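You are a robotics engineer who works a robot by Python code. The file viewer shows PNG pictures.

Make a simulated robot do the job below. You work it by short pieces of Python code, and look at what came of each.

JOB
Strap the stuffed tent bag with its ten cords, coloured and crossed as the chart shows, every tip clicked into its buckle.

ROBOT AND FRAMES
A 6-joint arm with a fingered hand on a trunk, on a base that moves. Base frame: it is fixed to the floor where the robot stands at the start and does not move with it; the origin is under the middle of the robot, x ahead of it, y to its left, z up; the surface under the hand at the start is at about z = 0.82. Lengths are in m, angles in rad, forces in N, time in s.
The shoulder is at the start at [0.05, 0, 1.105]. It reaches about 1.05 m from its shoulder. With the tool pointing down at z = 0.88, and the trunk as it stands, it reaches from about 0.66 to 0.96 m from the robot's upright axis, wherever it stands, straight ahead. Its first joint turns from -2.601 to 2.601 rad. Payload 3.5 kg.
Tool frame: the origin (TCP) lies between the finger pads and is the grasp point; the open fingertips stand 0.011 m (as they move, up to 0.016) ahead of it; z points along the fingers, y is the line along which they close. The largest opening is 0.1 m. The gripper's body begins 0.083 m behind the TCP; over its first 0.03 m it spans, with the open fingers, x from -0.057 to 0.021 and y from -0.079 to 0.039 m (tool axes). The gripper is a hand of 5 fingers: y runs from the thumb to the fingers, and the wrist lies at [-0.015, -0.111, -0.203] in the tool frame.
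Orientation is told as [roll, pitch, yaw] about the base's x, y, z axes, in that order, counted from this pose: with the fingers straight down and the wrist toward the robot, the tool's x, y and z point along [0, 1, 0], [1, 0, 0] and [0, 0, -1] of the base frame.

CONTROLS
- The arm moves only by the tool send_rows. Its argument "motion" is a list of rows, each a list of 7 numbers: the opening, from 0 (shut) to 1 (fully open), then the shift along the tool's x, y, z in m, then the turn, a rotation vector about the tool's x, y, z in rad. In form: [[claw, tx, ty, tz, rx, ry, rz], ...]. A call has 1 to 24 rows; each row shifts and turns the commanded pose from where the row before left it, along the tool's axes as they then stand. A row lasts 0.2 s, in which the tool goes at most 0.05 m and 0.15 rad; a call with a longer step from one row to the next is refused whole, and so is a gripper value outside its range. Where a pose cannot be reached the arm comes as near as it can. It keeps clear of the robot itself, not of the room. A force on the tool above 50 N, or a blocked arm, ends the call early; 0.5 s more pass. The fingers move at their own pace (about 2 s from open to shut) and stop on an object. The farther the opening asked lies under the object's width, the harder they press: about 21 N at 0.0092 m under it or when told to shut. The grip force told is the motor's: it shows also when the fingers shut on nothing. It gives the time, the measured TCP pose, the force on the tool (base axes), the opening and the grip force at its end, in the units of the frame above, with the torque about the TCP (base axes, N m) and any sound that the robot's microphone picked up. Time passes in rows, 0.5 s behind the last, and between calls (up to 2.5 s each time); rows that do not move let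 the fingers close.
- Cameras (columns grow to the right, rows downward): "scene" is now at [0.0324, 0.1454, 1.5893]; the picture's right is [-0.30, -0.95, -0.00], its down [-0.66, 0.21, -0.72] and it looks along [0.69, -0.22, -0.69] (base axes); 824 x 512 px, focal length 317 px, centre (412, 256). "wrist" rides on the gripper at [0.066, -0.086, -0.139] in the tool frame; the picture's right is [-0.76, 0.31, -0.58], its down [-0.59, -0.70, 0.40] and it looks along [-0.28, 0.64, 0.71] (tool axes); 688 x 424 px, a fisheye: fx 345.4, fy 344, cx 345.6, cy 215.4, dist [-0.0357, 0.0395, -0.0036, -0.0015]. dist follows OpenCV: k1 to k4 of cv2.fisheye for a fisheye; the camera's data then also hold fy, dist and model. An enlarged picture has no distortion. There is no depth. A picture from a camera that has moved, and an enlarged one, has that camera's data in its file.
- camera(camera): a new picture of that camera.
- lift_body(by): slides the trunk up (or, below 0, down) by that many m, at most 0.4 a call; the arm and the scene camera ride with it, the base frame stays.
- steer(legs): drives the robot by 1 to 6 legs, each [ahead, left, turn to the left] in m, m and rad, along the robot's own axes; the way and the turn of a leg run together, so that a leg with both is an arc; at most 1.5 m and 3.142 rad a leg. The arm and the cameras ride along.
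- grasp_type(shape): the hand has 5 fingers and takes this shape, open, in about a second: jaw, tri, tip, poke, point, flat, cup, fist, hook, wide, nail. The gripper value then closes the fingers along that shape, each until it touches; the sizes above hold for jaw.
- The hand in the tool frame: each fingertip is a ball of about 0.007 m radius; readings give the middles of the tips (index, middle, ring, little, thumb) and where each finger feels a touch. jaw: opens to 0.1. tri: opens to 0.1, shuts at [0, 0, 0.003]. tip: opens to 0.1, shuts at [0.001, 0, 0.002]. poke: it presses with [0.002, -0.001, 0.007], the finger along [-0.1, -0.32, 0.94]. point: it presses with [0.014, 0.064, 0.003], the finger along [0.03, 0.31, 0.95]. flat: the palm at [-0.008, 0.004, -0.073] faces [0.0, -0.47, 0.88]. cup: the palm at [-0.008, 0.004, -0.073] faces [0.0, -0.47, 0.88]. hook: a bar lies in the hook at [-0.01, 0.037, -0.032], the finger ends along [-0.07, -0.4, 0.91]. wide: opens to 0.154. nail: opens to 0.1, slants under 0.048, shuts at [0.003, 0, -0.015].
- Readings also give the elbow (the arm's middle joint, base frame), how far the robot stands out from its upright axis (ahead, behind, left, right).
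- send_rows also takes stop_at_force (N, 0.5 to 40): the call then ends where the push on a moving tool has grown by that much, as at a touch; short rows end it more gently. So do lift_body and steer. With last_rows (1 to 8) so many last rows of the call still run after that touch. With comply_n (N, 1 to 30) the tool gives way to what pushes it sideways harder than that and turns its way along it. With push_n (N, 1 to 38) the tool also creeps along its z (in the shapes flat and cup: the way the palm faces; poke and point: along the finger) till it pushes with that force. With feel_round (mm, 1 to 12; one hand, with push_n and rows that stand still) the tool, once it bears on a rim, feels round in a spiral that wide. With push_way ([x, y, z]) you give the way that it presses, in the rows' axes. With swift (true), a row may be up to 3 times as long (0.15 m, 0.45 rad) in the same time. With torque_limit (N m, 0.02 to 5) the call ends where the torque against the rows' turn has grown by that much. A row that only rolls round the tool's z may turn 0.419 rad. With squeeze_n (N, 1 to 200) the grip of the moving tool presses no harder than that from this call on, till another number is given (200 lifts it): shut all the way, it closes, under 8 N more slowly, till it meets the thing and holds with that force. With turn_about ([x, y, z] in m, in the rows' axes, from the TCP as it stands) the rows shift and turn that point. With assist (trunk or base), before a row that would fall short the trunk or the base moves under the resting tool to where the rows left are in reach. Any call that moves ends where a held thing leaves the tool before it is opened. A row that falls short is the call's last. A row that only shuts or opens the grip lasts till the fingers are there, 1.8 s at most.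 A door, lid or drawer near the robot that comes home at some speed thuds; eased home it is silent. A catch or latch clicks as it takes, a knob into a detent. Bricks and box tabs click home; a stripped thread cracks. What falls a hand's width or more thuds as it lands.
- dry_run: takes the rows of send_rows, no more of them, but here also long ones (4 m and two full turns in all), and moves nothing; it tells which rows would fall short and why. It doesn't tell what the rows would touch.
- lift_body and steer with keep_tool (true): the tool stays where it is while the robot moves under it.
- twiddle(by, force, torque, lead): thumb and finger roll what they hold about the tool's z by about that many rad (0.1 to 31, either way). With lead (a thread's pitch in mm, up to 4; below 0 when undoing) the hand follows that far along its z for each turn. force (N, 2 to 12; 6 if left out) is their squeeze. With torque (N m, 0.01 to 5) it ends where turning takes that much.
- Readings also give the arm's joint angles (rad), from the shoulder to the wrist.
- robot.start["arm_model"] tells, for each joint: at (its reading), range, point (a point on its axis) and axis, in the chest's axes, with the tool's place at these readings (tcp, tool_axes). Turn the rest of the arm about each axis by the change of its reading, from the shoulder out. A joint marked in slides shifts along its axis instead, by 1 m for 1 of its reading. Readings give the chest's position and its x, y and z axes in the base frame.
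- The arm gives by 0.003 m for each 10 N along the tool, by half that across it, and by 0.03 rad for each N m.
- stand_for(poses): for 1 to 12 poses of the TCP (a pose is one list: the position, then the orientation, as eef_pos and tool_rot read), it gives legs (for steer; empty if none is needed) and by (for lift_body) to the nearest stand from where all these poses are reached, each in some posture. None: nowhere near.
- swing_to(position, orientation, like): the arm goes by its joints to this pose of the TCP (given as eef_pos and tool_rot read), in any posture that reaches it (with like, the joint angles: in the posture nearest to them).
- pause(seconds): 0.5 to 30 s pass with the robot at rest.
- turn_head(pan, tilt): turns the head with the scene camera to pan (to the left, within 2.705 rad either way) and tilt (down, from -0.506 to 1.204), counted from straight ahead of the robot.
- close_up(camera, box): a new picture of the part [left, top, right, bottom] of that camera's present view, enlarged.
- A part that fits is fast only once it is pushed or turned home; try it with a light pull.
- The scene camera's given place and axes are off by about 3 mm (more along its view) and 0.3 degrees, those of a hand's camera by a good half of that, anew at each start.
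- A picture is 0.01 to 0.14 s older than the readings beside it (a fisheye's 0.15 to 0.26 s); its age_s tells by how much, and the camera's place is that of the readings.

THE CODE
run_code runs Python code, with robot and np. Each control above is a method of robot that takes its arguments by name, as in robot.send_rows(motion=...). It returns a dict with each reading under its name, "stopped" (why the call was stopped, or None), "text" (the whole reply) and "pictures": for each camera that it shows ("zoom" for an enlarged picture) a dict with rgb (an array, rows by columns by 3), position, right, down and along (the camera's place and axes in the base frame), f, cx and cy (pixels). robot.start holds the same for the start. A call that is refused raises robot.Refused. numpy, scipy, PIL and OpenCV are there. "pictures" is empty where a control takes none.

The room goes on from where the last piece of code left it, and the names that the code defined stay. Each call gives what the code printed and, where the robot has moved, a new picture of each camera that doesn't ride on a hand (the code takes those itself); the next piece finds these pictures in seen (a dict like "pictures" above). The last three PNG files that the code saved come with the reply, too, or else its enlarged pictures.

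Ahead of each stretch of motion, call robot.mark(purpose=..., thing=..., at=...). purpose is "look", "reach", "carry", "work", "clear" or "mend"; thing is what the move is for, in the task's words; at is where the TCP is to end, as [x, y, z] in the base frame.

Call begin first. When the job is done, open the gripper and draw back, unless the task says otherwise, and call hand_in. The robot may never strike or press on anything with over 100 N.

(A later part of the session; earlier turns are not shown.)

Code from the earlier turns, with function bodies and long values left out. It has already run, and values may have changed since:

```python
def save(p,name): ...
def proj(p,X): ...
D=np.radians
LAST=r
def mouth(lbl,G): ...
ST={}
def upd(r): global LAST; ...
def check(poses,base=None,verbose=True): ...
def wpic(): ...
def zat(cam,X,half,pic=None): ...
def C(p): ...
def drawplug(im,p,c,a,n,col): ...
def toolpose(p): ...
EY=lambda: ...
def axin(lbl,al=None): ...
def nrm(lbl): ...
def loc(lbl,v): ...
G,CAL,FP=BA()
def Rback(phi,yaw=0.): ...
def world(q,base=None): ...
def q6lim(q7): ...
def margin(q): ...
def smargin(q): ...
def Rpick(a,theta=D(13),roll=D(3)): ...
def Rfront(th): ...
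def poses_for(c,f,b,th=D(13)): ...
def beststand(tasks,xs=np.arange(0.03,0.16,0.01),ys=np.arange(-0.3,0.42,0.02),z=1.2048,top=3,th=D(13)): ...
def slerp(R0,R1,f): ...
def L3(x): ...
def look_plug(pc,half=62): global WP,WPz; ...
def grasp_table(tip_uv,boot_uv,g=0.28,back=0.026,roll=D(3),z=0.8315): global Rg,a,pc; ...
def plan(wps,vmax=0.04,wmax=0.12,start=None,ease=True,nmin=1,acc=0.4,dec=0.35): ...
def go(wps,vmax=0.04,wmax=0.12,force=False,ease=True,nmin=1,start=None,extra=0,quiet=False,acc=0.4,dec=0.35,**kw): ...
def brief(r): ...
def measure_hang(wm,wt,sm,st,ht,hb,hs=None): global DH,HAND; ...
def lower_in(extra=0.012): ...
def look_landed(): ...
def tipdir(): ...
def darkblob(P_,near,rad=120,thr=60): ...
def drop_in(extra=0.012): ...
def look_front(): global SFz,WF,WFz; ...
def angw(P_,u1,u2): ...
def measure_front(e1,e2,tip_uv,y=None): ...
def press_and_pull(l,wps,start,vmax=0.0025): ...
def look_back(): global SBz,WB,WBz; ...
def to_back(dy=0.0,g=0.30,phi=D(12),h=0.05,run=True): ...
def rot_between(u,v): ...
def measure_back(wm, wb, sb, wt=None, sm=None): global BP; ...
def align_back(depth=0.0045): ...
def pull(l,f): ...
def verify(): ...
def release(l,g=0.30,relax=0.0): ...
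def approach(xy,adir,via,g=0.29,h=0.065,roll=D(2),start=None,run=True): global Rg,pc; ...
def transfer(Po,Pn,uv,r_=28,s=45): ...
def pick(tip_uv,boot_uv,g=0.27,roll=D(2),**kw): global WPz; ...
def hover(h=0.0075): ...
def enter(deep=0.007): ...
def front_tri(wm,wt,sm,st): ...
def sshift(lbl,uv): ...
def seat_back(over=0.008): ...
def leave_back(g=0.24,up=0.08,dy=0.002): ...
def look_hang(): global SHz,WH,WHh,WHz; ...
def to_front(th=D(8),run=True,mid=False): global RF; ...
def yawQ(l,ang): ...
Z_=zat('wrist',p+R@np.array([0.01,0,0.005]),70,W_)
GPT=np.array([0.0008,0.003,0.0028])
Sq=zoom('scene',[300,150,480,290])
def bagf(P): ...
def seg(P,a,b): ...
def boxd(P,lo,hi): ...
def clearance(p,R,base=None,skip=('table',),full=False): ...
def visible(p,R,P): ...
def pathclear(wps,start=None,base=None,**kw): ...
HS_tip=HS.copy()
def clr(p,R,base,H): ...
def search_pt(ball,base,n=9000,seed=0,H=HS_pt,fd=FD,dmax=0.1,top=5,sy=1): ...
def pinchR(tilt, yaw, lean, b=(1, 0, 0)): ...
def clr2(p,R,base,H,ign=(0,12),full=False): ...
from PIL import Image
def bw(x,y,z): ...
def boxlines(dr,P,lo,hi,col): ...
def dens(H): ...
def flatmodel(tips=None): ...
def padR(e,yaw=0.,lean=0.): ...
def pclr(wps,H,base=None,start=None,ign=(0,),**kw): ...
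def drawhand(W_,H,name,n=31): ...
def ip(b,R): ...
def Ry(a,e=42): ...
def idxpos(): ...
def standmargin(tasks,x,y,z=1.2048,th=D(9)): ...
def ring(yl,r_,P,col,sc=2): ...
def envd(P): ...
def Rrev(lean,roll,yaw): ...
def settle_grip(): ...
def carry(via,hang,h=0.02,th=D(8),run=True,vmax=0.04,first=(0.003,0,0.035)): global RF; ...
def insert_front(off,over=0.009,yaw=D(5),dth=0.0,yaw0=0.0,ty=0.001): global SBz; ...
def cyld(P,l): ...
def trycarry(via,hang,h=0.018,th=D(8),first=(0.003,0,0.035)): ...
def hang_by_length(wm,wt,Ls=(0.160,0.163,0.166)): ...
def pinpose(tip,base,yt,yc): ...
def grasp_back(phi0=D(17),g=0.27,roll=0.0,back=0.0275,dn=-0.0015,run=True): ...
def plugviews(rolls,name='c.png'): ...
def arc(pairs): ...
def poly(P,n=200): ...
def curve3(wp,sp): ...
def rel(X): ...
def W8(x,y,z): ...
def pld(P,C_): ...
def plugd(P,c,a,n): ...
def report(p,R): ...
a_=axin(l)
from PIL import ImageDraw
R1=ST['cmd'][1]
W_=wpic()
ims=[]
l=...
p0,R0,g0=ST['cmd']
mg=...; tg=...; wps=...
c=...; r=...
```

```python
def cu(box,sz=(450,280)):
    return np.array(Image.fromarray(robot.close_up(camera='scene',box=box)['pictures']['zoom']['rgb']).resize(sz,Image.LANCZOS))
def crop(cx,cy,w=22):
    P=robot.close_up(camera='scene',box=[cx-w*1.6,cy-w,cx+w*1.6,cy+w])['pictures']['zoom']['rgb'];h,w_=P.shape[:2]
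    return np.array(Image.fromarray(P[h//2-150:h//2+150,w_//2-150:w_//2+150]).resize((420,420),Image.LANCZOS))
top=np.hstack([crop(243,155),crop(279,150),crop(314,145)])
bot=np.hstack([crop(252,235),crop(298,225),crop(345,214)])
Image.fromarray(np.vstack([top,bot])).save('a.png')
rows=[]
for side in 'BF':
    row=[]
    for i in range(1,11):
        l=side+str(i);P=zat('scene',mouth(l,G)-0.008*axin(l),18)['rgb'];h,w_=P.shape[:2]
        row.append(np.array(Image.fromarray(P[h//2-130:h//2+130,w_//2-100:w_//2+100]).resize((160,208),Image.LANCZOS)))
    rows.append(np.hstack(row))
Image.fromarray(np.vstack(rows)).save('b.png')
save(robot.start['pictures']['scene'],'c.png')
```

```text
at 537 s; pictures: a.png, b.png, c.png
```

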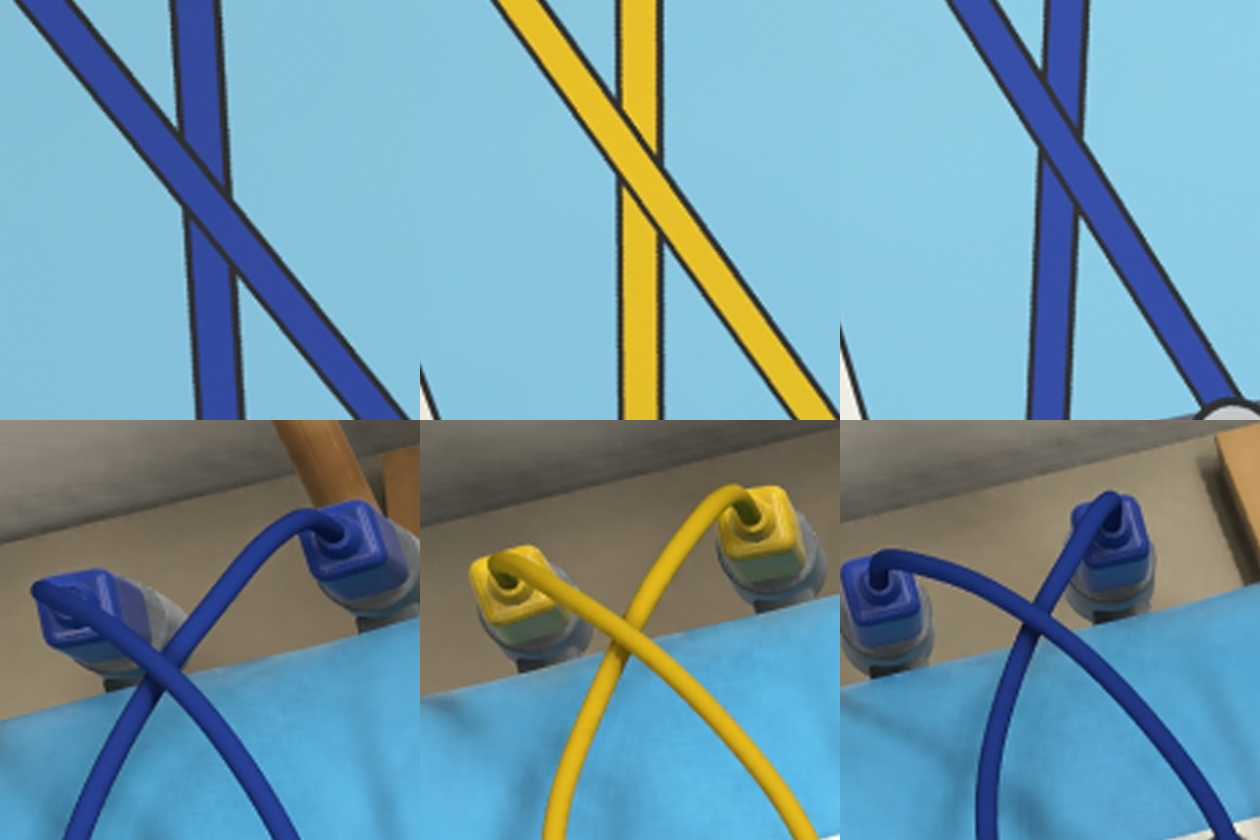

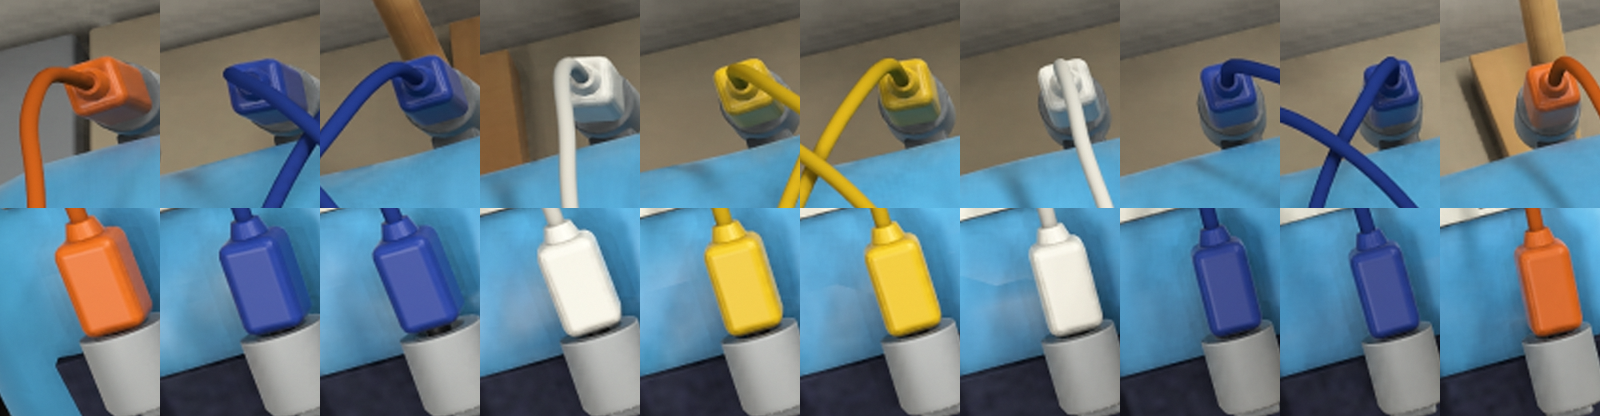

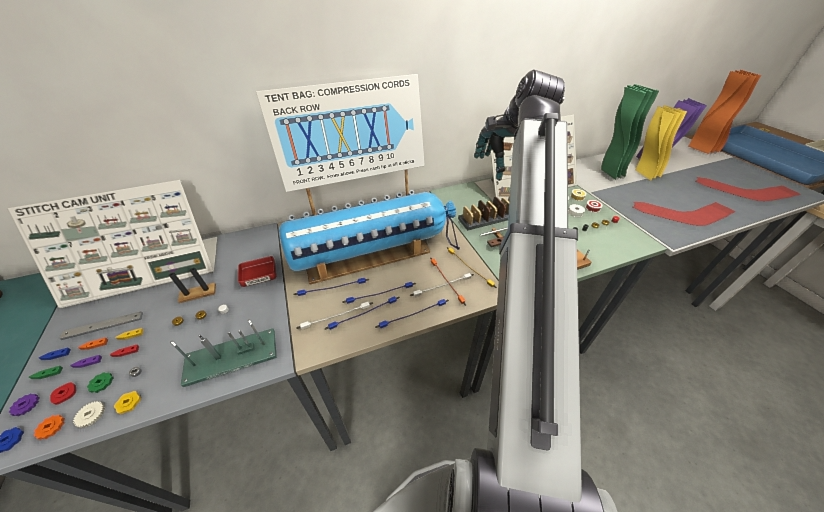

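```python
row=[];row2=[]
W_=wpic()
for l in ('F2','F3','F4','F5'):
    P_=zat('scene',mouth(l,G)-0.008*axin(l),18);P=P_['rgb'];h,w_=P.shape[:2]
    im=Image.fromarray((255*(P/255.)**0.75).astype(np.uint8))
    row.append(np.array(im.crop((w_//2-90,h//2-130,w_//2+90,h//2+130)).resize((400,578),Image.LANCZOS)))
    P_=zat('wrist',mouth(l,G)-0.008*axin(l),18,W_);P=P_['rgb'];h,w_=P.shape[:2]
    row2.append(np.array(Image.fromarray(P[h//2-170:h//2+170,w_//2-170:w_//2+170]).resize((400,400),Image.LANCZOS)))
Image.fromarray(np.hstack(row)).save('a.png');Image.fromarray(np.hstack(row2)).save('b.png')
```

```text
at 537 s; pictures: a.png, b.png
```

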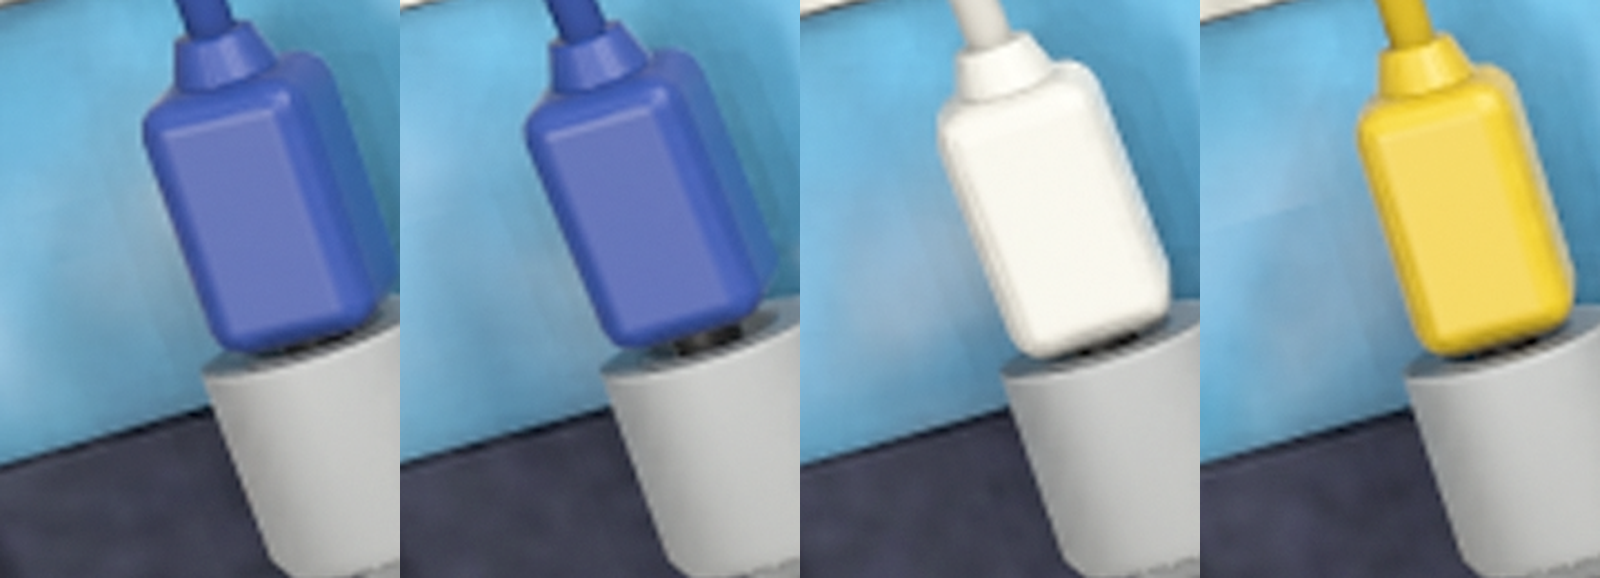

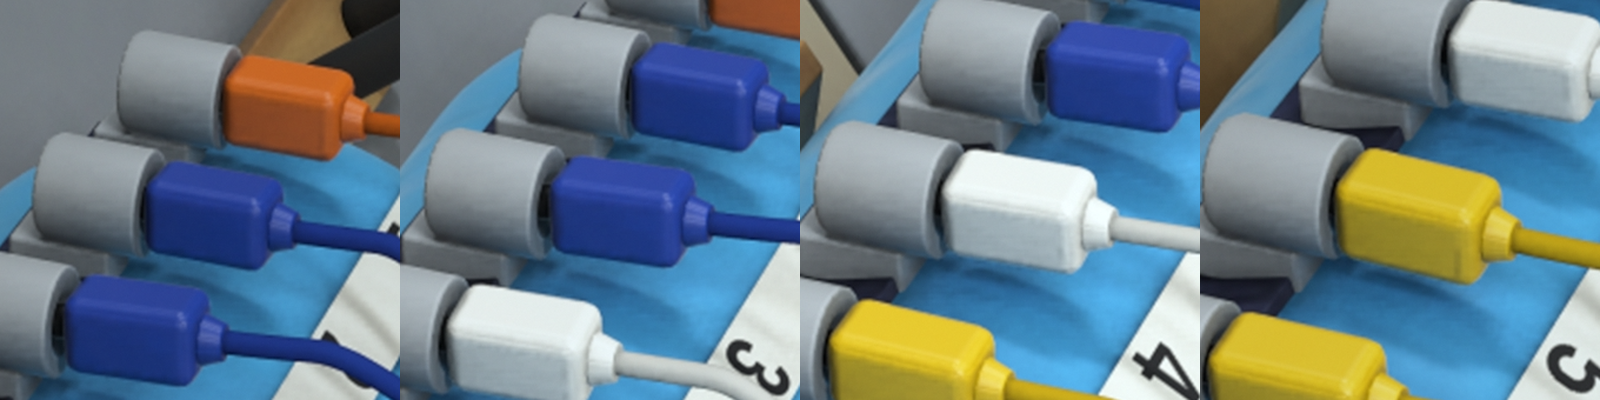

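```python
import os,glob,types
print([(f,int(os.path.getmtime(f))%100000) for f in sorted(glob.glob('*'),key=os.path.getmtime)])
pics=[]
for k,v in list(globals().items()):
    if isinstance(v,dict) and 'rgb' in v:
        pics.append(k)
        try:
            uv=proj(C(v),mouth('F3',G))[0]
        except Exception as e: uv=None
        print(k,v['rgb'].shape,round(v['f']),np.round(v['position'],3),uv, [kk for kk in v if kk not in ('rgb','position','right','down','along','f','cx','cy','fy','dist','model')])
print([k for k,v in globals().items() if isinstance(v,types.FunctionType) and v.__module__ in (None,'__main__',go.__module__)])
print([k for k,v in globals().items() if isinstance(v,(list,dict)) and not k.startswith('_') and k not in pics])
```

```text
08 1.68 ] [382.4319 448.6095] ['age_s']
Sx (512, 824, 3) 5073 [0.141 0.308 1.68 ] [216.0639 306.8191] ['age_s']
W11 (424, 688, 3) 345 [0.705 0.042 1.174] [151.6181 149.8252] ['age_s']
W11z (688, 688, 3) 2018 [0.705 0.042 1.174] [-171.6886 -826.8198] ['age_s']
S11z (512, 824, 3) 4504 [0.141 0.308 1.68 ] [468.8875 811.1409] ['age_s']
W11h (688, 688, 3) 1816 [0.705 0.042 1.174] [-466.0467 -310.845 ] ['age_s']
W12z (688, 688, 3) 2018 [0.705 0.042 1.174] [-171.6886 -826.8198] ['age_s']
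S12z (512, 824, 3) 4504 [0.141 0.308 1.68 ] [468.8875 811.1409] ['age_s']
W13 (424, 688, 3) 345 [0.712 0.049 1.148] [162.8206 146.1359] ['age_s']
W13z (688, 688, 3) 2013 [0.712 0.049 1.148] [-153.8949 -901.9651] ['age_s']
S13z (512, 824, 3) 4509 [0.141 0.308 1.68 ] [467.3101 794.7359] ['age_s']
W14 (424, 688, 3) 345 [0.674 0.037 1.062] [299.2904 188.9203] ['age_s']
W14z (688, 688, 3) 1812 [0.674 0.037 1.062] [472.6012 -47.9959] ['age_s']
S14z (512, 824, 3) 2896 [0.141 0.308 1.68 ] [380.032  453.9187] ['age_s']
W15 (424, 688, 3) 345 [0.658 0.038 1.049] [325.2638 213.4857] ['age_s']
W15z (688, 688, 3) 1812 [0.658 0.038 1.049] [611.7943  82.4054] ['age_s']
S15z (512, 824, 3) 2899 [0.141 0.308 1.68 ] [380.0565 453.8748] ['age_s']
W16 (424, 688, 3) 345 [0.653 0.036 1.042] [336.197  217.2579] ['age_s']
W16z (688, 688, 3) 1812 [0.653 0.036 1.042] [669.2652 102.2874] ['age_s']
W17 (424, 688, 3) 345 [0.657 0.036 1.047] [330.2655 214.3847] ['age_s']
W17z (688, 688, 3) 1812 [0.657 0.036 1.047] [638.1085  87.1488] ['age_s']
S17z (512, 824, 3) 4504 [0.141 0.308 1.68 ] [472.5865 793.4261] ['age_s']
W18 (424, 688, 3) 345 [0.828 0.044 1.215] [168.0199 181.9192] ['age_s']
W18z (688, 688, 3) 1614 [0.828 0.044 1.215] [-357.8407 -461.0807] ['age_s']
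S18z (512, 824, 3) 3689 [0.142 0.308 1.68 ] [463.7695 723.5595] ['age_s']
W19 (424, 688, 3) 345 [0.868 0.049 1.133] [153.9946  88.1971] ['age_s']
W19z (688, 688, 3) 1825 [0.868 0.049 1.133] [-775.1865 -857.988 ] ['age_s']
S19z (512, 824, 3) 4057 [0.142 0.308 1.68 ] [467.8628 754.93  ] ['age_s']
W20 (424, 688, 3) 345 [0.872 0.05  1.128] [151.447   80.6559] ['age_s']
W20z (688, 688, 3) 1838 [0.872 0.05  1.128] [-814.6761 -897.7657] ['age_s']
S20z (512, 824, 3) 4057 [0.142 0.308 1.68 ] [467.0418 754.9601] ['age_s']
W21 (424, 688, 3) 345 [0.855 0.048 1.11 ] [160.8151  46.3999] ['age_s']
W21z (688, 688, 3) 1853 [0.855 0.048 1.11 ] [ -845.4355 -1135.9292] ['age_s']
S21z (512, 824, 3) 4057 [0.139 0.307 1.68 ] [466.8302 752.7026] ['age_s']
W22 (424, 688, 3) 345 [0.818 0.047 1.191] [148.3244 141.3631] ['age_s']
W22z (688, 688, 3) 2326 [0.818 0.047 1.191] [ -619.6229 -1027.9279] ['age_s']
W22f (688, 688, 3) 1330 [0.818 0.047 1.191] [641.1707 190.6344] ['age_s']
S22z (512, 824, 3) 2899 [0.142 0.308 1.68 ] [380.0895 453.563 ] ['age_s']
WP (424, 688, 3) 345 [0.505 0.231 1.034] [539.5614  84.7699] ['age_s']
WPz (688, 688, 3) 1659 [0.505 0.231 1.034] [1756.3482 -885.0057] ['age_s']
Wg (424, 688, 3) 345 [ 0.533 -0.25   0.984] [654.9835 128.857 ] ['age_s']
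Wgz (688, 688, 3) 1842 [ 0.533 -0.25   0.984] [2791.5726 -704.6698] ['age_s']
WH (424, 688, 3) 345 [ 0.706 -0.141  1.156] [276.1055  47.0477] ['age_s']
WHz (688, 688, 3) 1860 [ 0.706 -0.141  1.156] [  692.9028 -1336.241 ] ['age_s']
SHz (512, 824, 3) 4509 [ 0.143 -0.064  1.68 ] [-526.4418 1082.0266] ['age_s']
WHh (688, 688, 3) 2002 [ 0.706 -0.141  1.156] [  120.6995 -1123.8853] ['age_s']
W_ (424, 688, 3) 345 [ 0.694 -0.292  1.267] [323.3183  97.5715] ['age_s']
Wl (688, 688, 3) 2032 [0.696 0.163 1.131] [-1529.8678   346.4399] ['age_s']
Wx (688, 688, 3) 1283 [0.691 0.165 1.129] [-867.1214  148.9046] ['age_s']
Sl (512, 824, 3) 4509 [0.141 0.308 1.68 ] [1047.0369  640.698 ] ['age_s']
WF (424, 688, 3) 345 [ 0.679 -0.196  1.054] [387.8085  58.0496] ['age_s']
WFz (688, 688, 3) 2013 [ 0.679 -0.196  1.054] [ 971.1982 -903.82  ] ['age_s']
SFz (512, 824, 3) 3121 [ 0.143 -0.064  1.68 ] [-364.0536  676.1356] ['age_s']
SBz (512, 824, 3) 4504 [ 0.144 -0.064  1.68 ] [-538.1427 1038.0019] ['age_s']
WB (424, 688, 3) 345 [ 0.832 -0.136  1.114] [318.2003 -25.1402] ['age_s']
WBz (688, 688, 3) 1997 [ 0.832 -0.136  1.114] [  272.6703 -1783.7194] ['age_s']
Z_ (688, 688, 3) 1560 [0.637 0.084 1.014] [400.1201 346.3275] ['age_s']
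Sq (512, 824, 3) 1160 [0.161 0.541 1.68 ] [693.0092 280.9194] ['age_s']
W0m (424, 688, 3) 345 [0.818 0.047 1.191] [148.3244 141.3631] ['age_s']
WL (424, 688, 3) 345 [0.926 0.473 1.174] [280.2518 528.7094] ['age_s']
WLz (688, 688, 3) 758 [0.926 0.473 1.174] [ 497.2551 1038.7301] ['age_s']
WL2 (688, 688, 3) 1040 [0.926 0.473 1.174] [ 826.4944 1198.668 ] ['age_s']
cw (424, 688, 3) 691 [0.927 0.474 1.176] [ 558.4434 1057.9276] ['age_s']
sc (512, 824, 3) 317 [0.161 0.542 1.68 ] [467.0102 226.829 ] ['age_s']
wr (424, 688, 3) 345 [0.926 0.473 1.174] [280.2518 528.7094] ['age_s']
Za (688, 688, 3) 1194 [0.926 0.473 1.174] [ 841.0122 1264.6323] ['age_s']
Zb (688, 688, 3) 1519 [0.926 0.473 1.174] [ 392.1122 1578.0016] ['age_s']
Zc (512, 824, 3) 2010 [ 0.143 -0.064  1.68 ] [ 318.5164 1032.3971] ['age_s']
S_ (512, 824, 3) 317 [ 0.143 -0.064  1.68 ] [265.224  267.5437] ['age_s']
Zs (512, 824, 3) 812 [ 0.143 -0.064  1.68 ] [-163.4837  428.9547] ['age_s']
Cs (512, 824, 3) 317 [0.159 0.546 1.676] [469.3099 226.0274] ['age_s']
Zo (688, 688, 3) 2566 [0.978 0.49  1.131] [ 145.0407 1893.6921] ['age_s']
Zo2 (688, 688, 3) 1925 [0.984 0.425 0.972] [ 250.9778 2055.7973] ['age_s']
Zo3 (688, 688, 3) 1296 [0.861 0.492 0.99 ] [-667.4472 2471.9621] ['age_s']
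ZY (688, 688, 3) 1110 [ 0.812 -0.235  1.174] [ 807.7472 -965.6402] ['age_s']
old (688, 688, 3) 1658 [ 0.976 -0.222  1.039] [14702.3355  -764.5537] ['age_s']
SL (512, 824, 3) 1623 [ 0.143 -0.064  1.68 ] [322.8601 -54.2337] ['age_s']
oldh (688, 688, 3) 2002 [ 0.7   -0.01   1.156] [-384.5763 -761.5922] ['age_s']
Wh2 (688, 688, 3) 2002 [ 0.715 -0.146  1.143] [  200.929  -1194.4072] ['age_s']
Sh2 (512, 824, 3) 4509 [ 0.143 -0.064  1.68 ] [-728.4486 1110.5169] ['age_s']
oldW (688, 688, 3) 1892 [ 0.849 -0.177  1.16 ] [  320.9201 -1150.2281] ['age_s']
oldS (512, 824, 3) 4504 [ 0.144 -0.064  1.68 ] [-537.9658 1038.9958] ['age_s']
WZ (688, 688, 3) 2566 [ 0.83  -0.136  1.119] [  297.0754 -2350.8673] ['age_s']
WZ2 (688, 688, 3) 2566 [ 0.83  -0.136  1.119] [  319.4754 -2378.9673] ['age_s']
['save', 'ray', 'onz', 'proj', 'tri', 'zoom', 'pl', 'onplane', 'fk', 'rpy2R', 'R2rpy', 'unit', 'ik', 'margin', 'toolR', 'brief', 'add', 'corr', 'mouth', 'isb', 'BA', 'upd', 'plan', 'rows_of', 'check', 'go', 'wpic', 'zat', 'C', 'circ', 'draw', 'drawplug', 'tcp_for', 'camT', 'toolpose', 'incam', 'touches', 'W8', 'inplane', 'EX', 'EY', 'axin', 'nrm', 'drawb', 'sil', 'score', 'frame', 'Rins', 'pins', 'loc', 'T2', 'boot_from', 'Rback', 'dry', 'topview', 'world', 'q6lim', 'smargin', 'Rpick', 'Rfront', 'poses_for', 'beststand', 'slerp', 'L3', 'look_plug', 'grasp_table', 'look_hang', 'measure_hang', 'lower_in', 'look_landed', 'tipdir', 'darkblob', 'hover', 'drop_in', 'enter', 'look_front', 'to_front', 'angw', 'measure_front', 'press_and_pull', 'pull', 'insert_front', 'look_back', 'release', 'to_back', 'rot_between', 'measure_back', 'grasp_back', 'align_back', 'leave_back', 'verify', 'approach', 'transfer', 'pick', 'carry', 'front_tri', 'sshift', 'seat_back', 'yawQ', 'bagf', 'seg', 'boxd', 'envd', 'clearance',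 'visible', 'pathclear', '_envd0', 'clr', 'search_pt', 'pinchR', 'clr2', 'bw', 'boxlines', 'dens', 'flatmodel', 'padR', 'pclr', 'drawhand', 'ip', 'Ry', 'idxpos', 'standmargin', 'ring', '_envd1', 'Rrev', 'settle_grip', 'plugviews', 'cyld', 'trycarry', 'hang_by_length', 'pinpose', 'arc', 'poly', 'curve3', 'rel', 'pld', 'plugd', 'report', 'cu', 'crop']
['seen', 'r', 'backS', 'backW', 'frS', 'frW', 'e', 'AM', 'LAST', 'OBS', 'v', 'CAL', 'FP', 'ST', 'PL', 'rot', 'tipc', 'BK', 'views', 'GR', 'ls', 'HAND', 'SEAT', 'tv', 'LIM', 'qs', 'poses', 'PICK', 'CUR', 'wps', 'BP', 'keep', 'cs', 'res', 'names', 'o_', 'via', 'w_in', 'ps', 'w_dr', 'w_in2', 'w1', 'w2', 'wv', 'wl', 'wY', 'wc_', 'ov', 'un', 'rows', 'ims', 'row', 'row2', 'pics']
at 537 s; pictures: none, as the robot has not moved
```

```python
print('GPT',GPT,'G',G);print(mouth('F3',G),axin('F3'),nrm('F3'),mouth('B2',G),ST['base'],ST['q'])
```

```text
GPT [0.0008 0.003  0.0028] G [0.8703 0.0647 0.9709 0.0653 0.0459 0.0778]
[0.7852 0.1742 0.9709] [-0.5724 -0.0375 -0.8192] [-0.8174 -0.0535  0.5736] [0.9374 0.2302 0.9709] (0.115, -0.2122, np.float64(-0.001599998634668764), 1.205) [ 0.175  1.819  0.     0.133  0.709 -1.634 -1.808]
at 537 s; pictures: none, as the robot has not moved
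```

```python
tiles=[];nm=[]
for k in pics:
    v=globals()[k]
    if not (isinstance(v,dict) and 'rgb' in v): continue
    try: uv=proj(C(v),mouth('F3',G)-0.008*axin('F3'))[0]
    except Exception: continue
    h,w=v['rgb'].shape[:2]
    if not(10<uv[0]<w-10 and 10<uv[1]<h-10): continue
    d=np.linalg.norm(np.array(v['position'])-mouth('F3',G));s=0.03*v['f']/d
    im=Image.fromarray(v['rgb']).crop((int(uv[0]-s),int(uv[1]-s),int(uv[0]+s),int(uv[1]+s))).resize((160,160),Image.LANCZOS)
    a=np.array(im).astype(int);blue=((a[...,2]>a[...,0]+50)&(a[...,2]>a[...,1]+45)).mean()
    if blue>0.03:
        ImageDraw.Draw(im).text((2,2),k,fill='red');tiles.append(np.array(im));nm.append(k)
print(nm)
while len(tiles)%8: tiles.append(np.zeros((160,160,3),np.uint8))
Image.fromarray(np.vstack([np.hstack(tiles[i:i+8]) for i in range(0,len(tiles),8)])).save('a.png')
```

```text
['W0', 'r0', 'Wz2', 'W1', 'P_', 'W11', 'W13', 'W15z', 'W18', 'W22', 'WP', 'Wg', 'WH', 'W_', 'WF', 'Z_', 'Sq', 'W0m', 'sc', 'S_', 'Cs']
at 537 s; pictures: a.png
```

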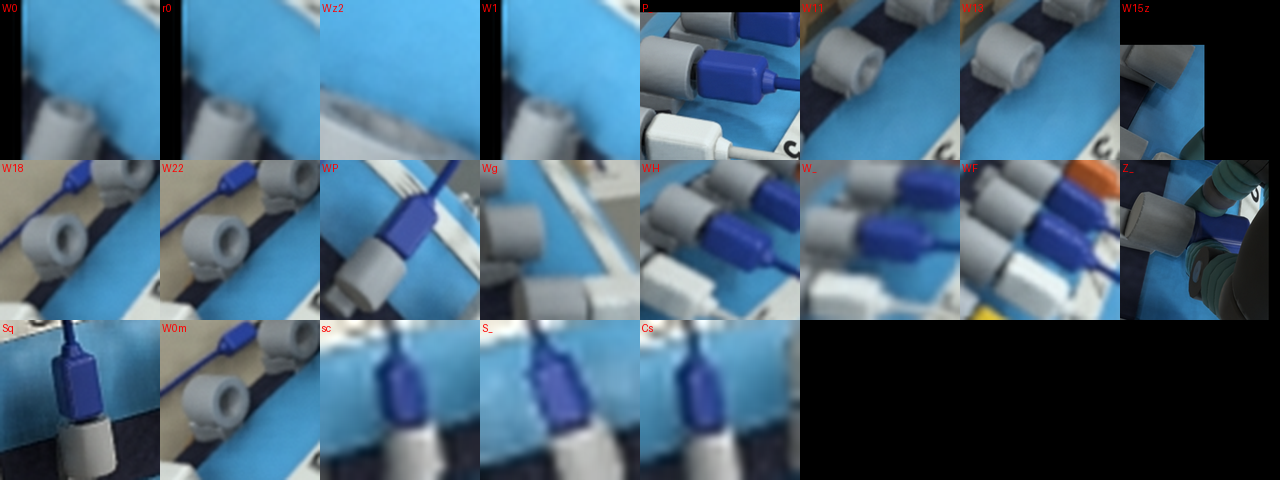

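```python
save(Z_,'a.png')
Image.fromarray(Sq['rgb']).crop((520,60,824,360)).resize((1216,1200),Image.LANCZOS).save('b.png')
row=[]
for l in ('B1','B2','B3','B4'):
    P_=zat('scene',mouth(l,G)-0.010*axin(l),18);P=P_['rgb'];h,w_=P.shape[:2]
    im=Image.fromarray((255*(P/255.)**0.7).astype(np.uint8));drawplug(im,C(P_),mouth(l,G)-0.012*axin(l),axin(l),nrm(l),'red')
    row.append(np.array(im.crop((w_//2-90,h//2-90,w_//2+90,h//2+90)).resize((400,400),Image.LANCZOS)))
row2=[]
for l in ('B1','B2','B3','B4'):
    P_=zat('wrist',mouth(l,G)-0.010*axin(l),18,W_);P=P_['rgb'];h,w_=P.shape[:2]
    row2.append(np.array(Image.fromarray(P[h//2-170:h//2+170,w_//2-170:w_//2+170]).resize((400,400),Image.LANCZOS)))
Image.fromarray(np.vstack([np.hstack(row),np.hstack(row2)])).save('c.png')
```

```text
at 537 s; pictures: a.png, b.png, c.png
```

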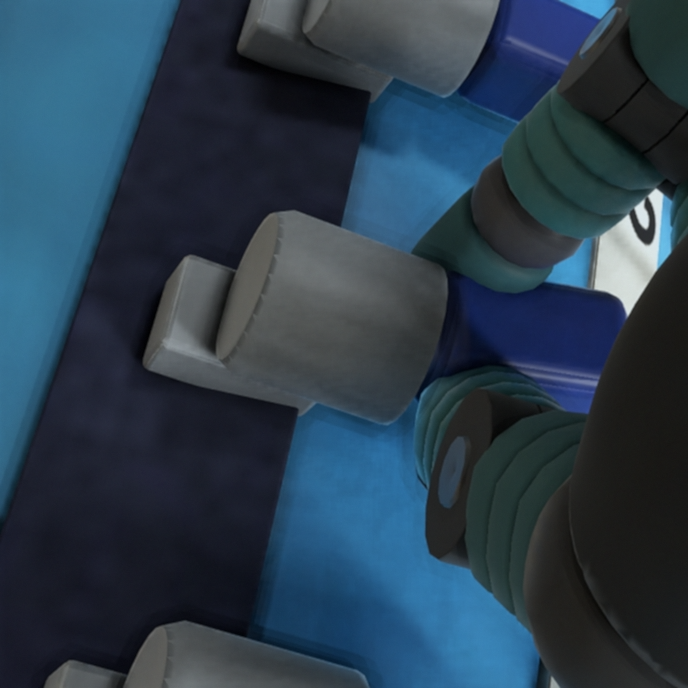

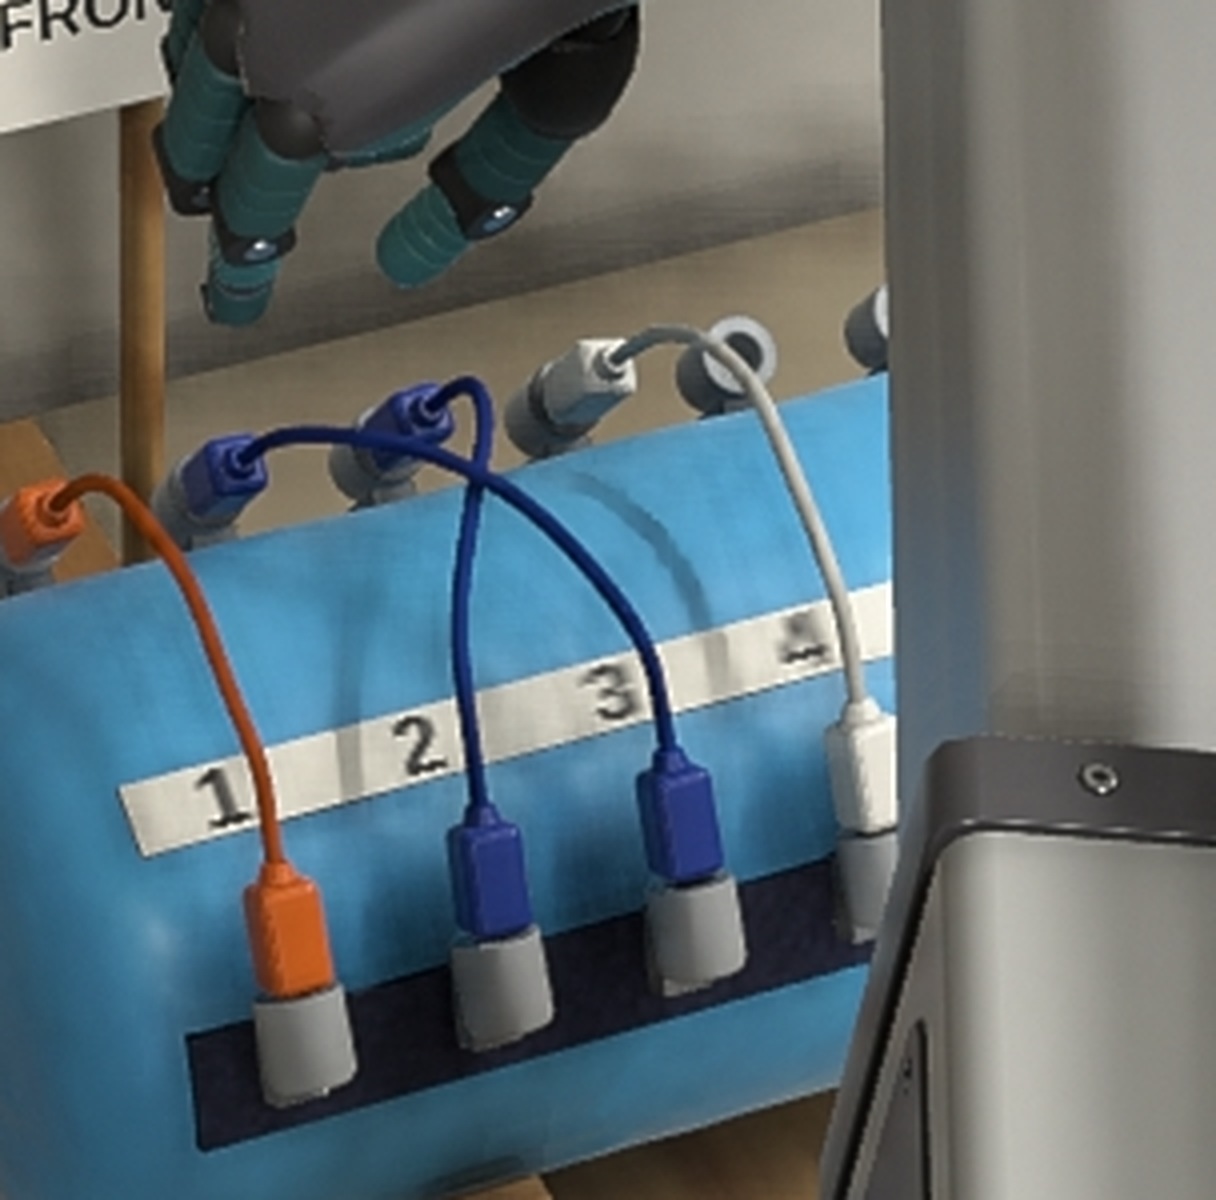

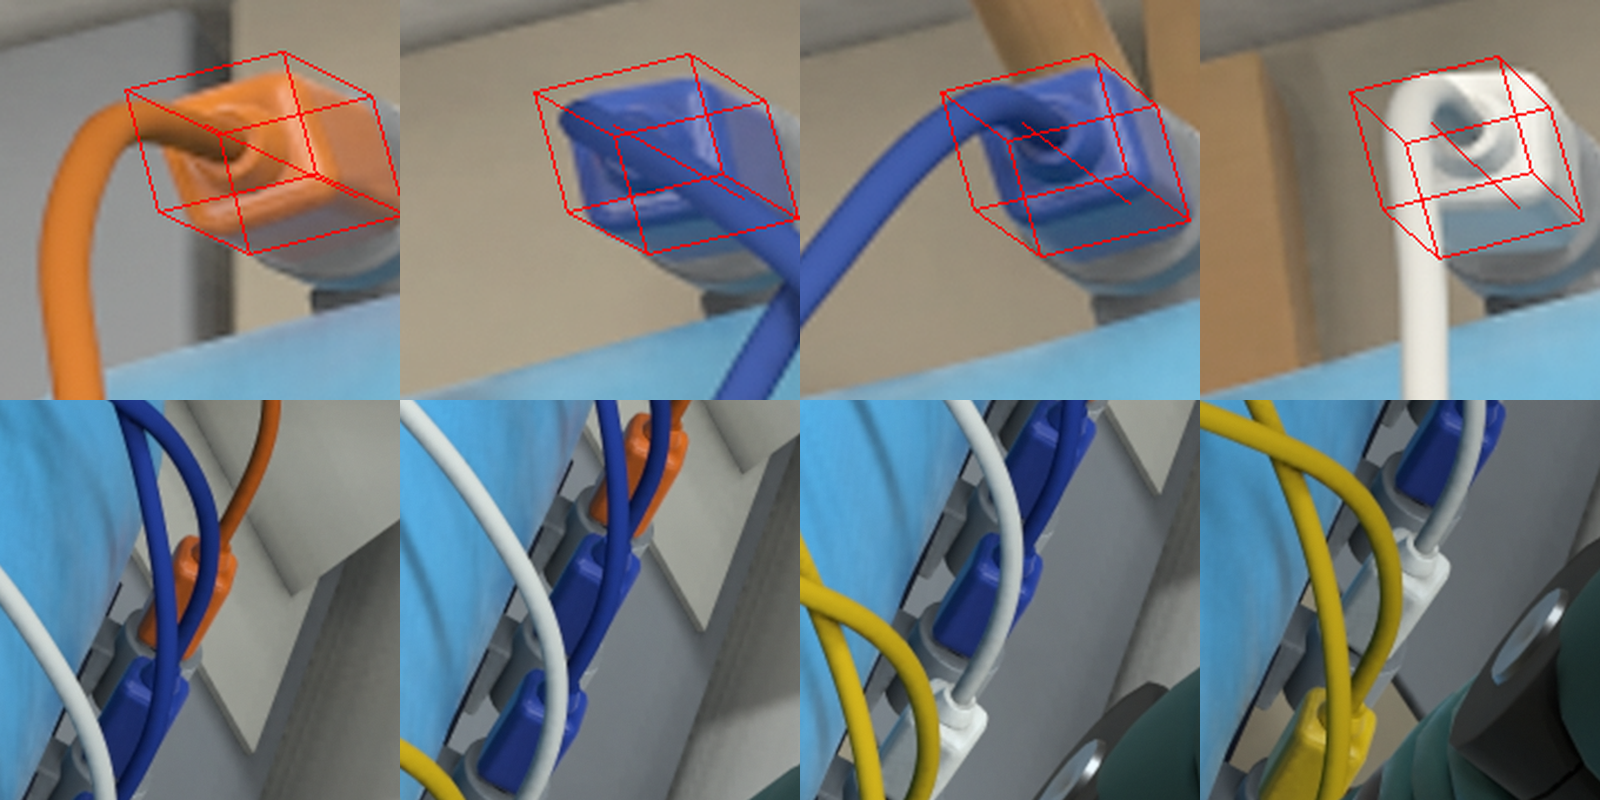

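```python
l='F3';a_=axin(l);n_=nrm(l)
for th in (8,14,20):
  Rg=Rfront(D(th));gp=mouth(l,G)+(0.011-0.0275)*a_;tg=gp-Rg@np.array([GPT[0],0.0015,GPT[2]])
  for base in (ST['base'],(0.115,0.0,0,1.205),(0.115,0.1,0,1.205)):
    p0,R0,g0=ST['cmd'];p0=p0+[0,base[1]-ST['base'][1],0]
    pre=tg-0.035*Rg[:,2]
    wps=[(np.array([0.755,0.5*(p0[1]+pre[1])+0.03,1.11]),slerp(R0,Rg,0.6),0.5),(pre-0.03*Rg[:,2],Rg,0.28),(pre,Rg,0.28),(tg,Rg,0.28),(tg+0.01*a_,Rg,0.28)]
    print(th,np.round(base,2),end=' ');check(plan(wps,start=(p0,R0,g0))[0],base)
print(tg,Rg[:,2])
```

```text
8 [ 0.12 -0.21 -0.    1.2 ] rows 14 margins [2.038 0.59  9.    0.026 2.155 0.187 1.196] max jump 0.13
8 [0.12 0.   0.   1.2 ] rows 10 margins [ 2.411  0.59   9.    -0.027  1.947  0.2    0.738] max jump 0.14
8 [0.12 0.1  0.   1.2 ] rows 9 margins [ 2.407  0.593  9.    -0.026  1.885  0.213  0.588] max jump 0.16
14 [ 0.12 -0.21 -0.    1.2 ] rows 14 margins [2.055 0.59  9.    0.039 2.156 0.182 1.198] max jump 0.11
14 [0.12 0.   0.   1.2 ] rows 10 margins [ 2.411  0.59   9.    -0.006  2.032  0.191  0.874] max jump 0.12
14 [0.12 0.1  0.   1.2 ] rows 8 margins [ 2.409  0.593  9.    -0.005  1.971  0.206  0.721] max jump 0.14
20 [ 0.12 -0.21 -0.    1.2 ] rows 14 margins [2.073 0.59  9.    0.052 2.157 0.176 1.201] max jump 0.09
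20 [0.12 0.   0.   1.2 ] rows 10 margins [2.411 0.59  9.    0.018 2.094 0.182 0.988] max jump 0.11
20 [0.12 0.1  0.   1.2 ] rows 8 margins [2.409 0.592 9.    0.017 2.039 0.192 0.837] max jump 0.11
[0.7938 0.1733 0.9872] [ 0.5724  0.0375 -0.8192]
at 537 s; pictures: none, as the robot has not moved
```

```python
CUR=dict(name='blue cord',F='F3',B='B2')
Rg=Rfront(D(12));gp=mouth(l,G)+(0.011-0.0275)*a_;tg=gp-Rg@np.array([GPT[0],0.0015,GPT[2]])
p0,R0,g0=ST['cmd'];pre=tg-0.034*Rg[:,2]
wps=[(np.array([0.752,0.06,1.10]),slerp(R0,Rg,0.7),0.45),(pre-0.028*Rg[:,2]-[0,0.006,0],Rg,0.27),(pre,Rg,0.27)]
poses=pclr(wps,HS_tip,ign=(),vmax=0.035)
print(clr2(tg,Rg,ST['base'],HS_tip,ign=(),full=True))
print(np.round([p_[0] for p_ in poses],3))
if check(poses)>0.005:
    robot.mark(purpose='reach',thing='blue cord tip in front buckle 3',at=L3(tg))
    go(wps,vmax=0.035,start=ST['cmd'],quiet=True,dec=0.25)
    WF=wpic();WFz=zat('wrist',gp,55,WF);im=Image.fromarray(WFz['rgb']);drawplug(im,C(WFz),mouth(l,G)-0.013*a_,a_,n_,'red');im.save('a.png')
    save(zat('scene',gp,22),'b.png')
```

```text
clearance [((0.0137, 'arches', 12), 14), ((0.0249, 'arches', 12), 13), ((0.0439, 'arches', 12), 12)]
rows 15 margins [2.059 0.587 9.    0.035 2.155 0.176 1.198] max jump 0.09
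[(-0.009, 'arches', 12), (0.0002, 'buckles', 12), (0.007, 'bag', 12), (0.0861, 'cradle', 0), (0.1446, 'plate', 12)]
[[ 0.796 -0.188  1.16 ]
 [ 0.79  -0.163  1.158]
 [ 0.782 -0.131  1.155]
 [ 0.774 -0.1    1.149]
 [ 0.767 -0.069  1.142]
 [ 0.762 -0.039  1.134]
 [ 0.757 -0.008  1.124]
 [ 0.754  0.022  1.114]
 [ 0.752  0.053  1.103]
 [ 0.752  0.083  1.091]
 [ 0.752  0.112  1.076]
 [ 0.751  0.139  1.059]
 [ 0.751  0.162  1.036]
 [ 0.762  0.17   1.019]
 [ 0.77   0.172  1.012]]
rows 15 margins [2.059 0.587 9.    0.035 2.155 0.176 1.198] max jump 0.09
t 540.4 pos [0.7708, 0.1717, 1.0114] F [-0.1, 0.6, -0.5] w 0.0268 ff 0.1 
  err mm [ 0.5 -0.  -0.5] deg [ 0.05  0.09 -0.18]
at 540 s; pictures: scene, a.png, b.png
```

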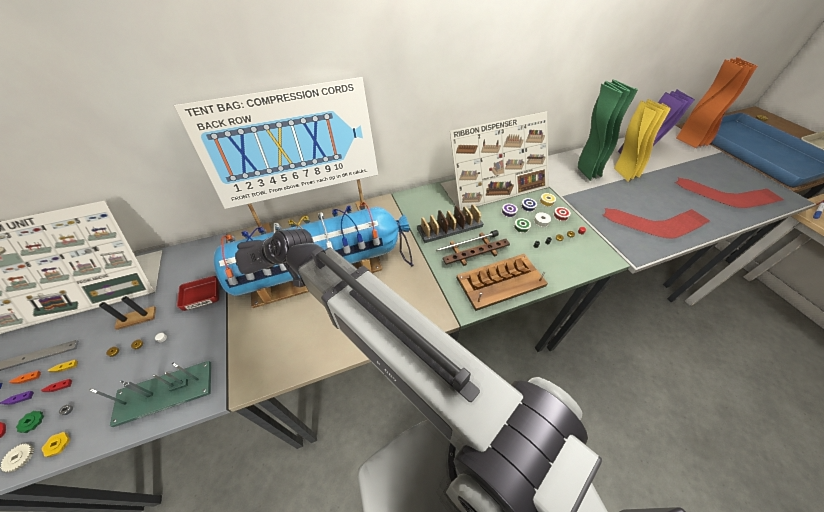

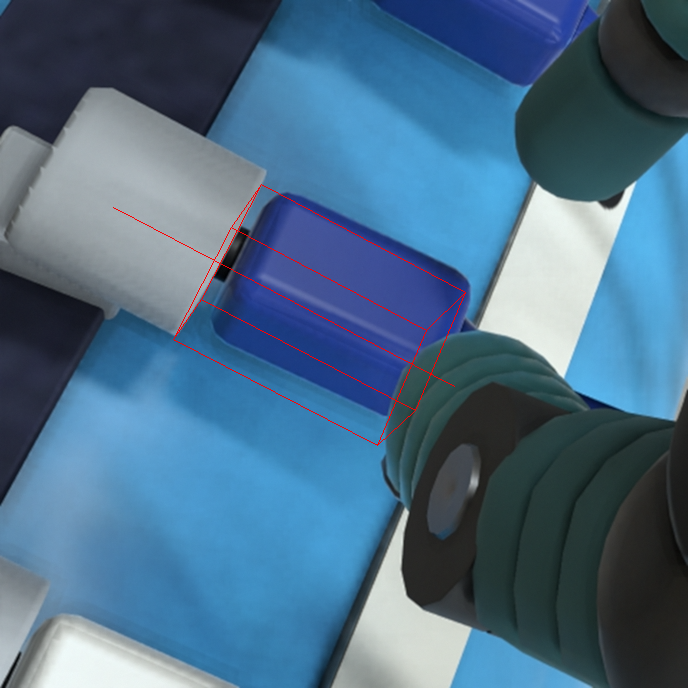

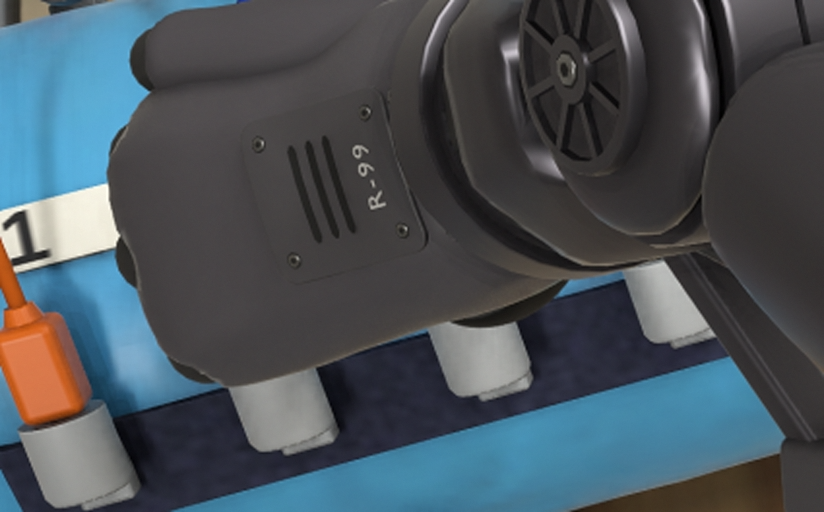

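```python
row=[]
for k in ('F1','F2','F3','F4','F5'):
    P_=zat('wrist',mouth(k,G)-0.002*axin(k),18,WF);P=P_['rgb'];h,w_=P.shape[:2]
    d=np.linalg.norm(np.array(P_['position'])-mouth(k,G));s=int(0.018*P_['f']/d)
    row.append(np.array(Image.fromarray(P).crop((w_//2-s,h//2-s,w_//2+s,h//2+s)).resize((330,330),Image.LANCZOS)))
Image.fromarray(np.hstack(row)).save('c.png')
p,R=toolpose(WFz);print(p,ST['p'],ST['cmd'][0])
ims=[]
for dy,dn in ((0,0),(0.001,0),(0.001,0.001)):
    im=Image.fromarray(WFz['rgb']);drawplug(im,C(WFz),mouth(l,G)-0.0143*a_+dy*EY()+dn*n_,a_,n_,'red');ims.append(np.array(im.crop((120,120,540,520))))
Image.fromarray(np.hstack(ims)).save('a.png')
print(LAST['fingertips'])
```

```text
[0.7705 0.172  1.0123] [0.7708 0.1717 1.0114] [0.7703 0.1717 1.0119]
[[0.0, 0.0186, 0.0041], [-0.0092, -0.0116, -0.031], [-0.0247, -0.0168, -0.0409], [-0.0334, -0.0158, -0.0485], [0.0, -0.0202, 0.0031]]
at 540 s; pictures: c.png, a.png
```

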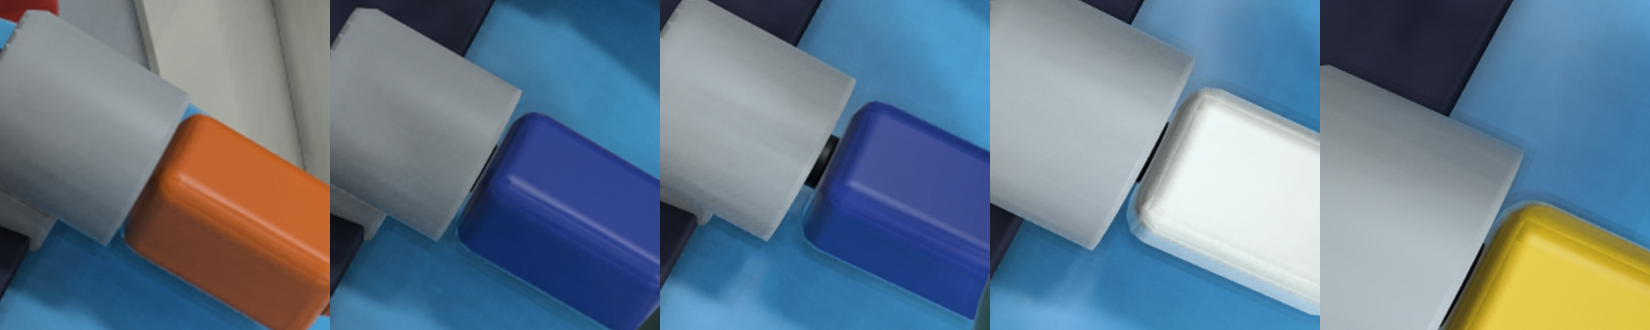

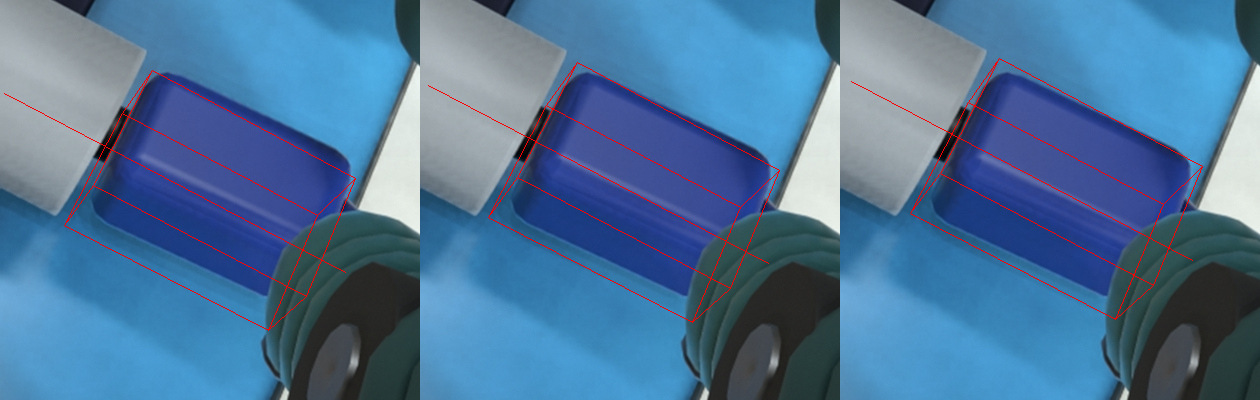

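```python
gp=mouth(l,G)-0.018*a_+0.0013*EY()-0.0005*n_;tg=gp-Rg@np.array([GPT[0],0.0015,GPT[2]])
s0=(0.5*(p+ST['p']),Rg,0.27)
robot.mark(purpose='reach',thing='blue cord tip in front buckle 3',at=L3(tg))
go([(tg,Rg,0.27)],vmax=0.016,start=s0,quiet=True,dec=0.3)
r=upd(robot.send_rows(motion=[[0.0]+[0]*6]*3));ST['g']=0;ST['cmd']=(tg,Rg,0);brief(r);ok=settle_grip()
print(ok,loc(l,np.array(LAST['ft_force'])).round(1))
WF=wpic();WFz=zat('wrist',mouth(l,G)-0.008*a_,55,WF);save(WFz,'a.png')
```

```text
t 541.8 pos [0.7931, 0.1736, 0.9886] F [1.4, 0.2, -0.4] w 0.0274 ff 0.1 
  err mm [-1.5 -1.   0.6] deg [ 0.05  0.09 -0.18]
t 543.5 pos [0.7934, 0.1736, 0.9883] F [1.6, -2.2, 0.6] w 0.0158 ff 20.8 mean force: [0.45, -0.58, 0.01] | touch: [[0.0005, 0.0106, 0.0029], -, -, -, [-0.0001, -0.004, 0.0017]]
contacts [array([0.7943, 0.1843, 0.9858]), array([0.7949, 0.1697, 0.9871])] gap 0.0146
True [-1.3 -2.3 -0.8]
at 543 s; pictures: scene, a.png
```

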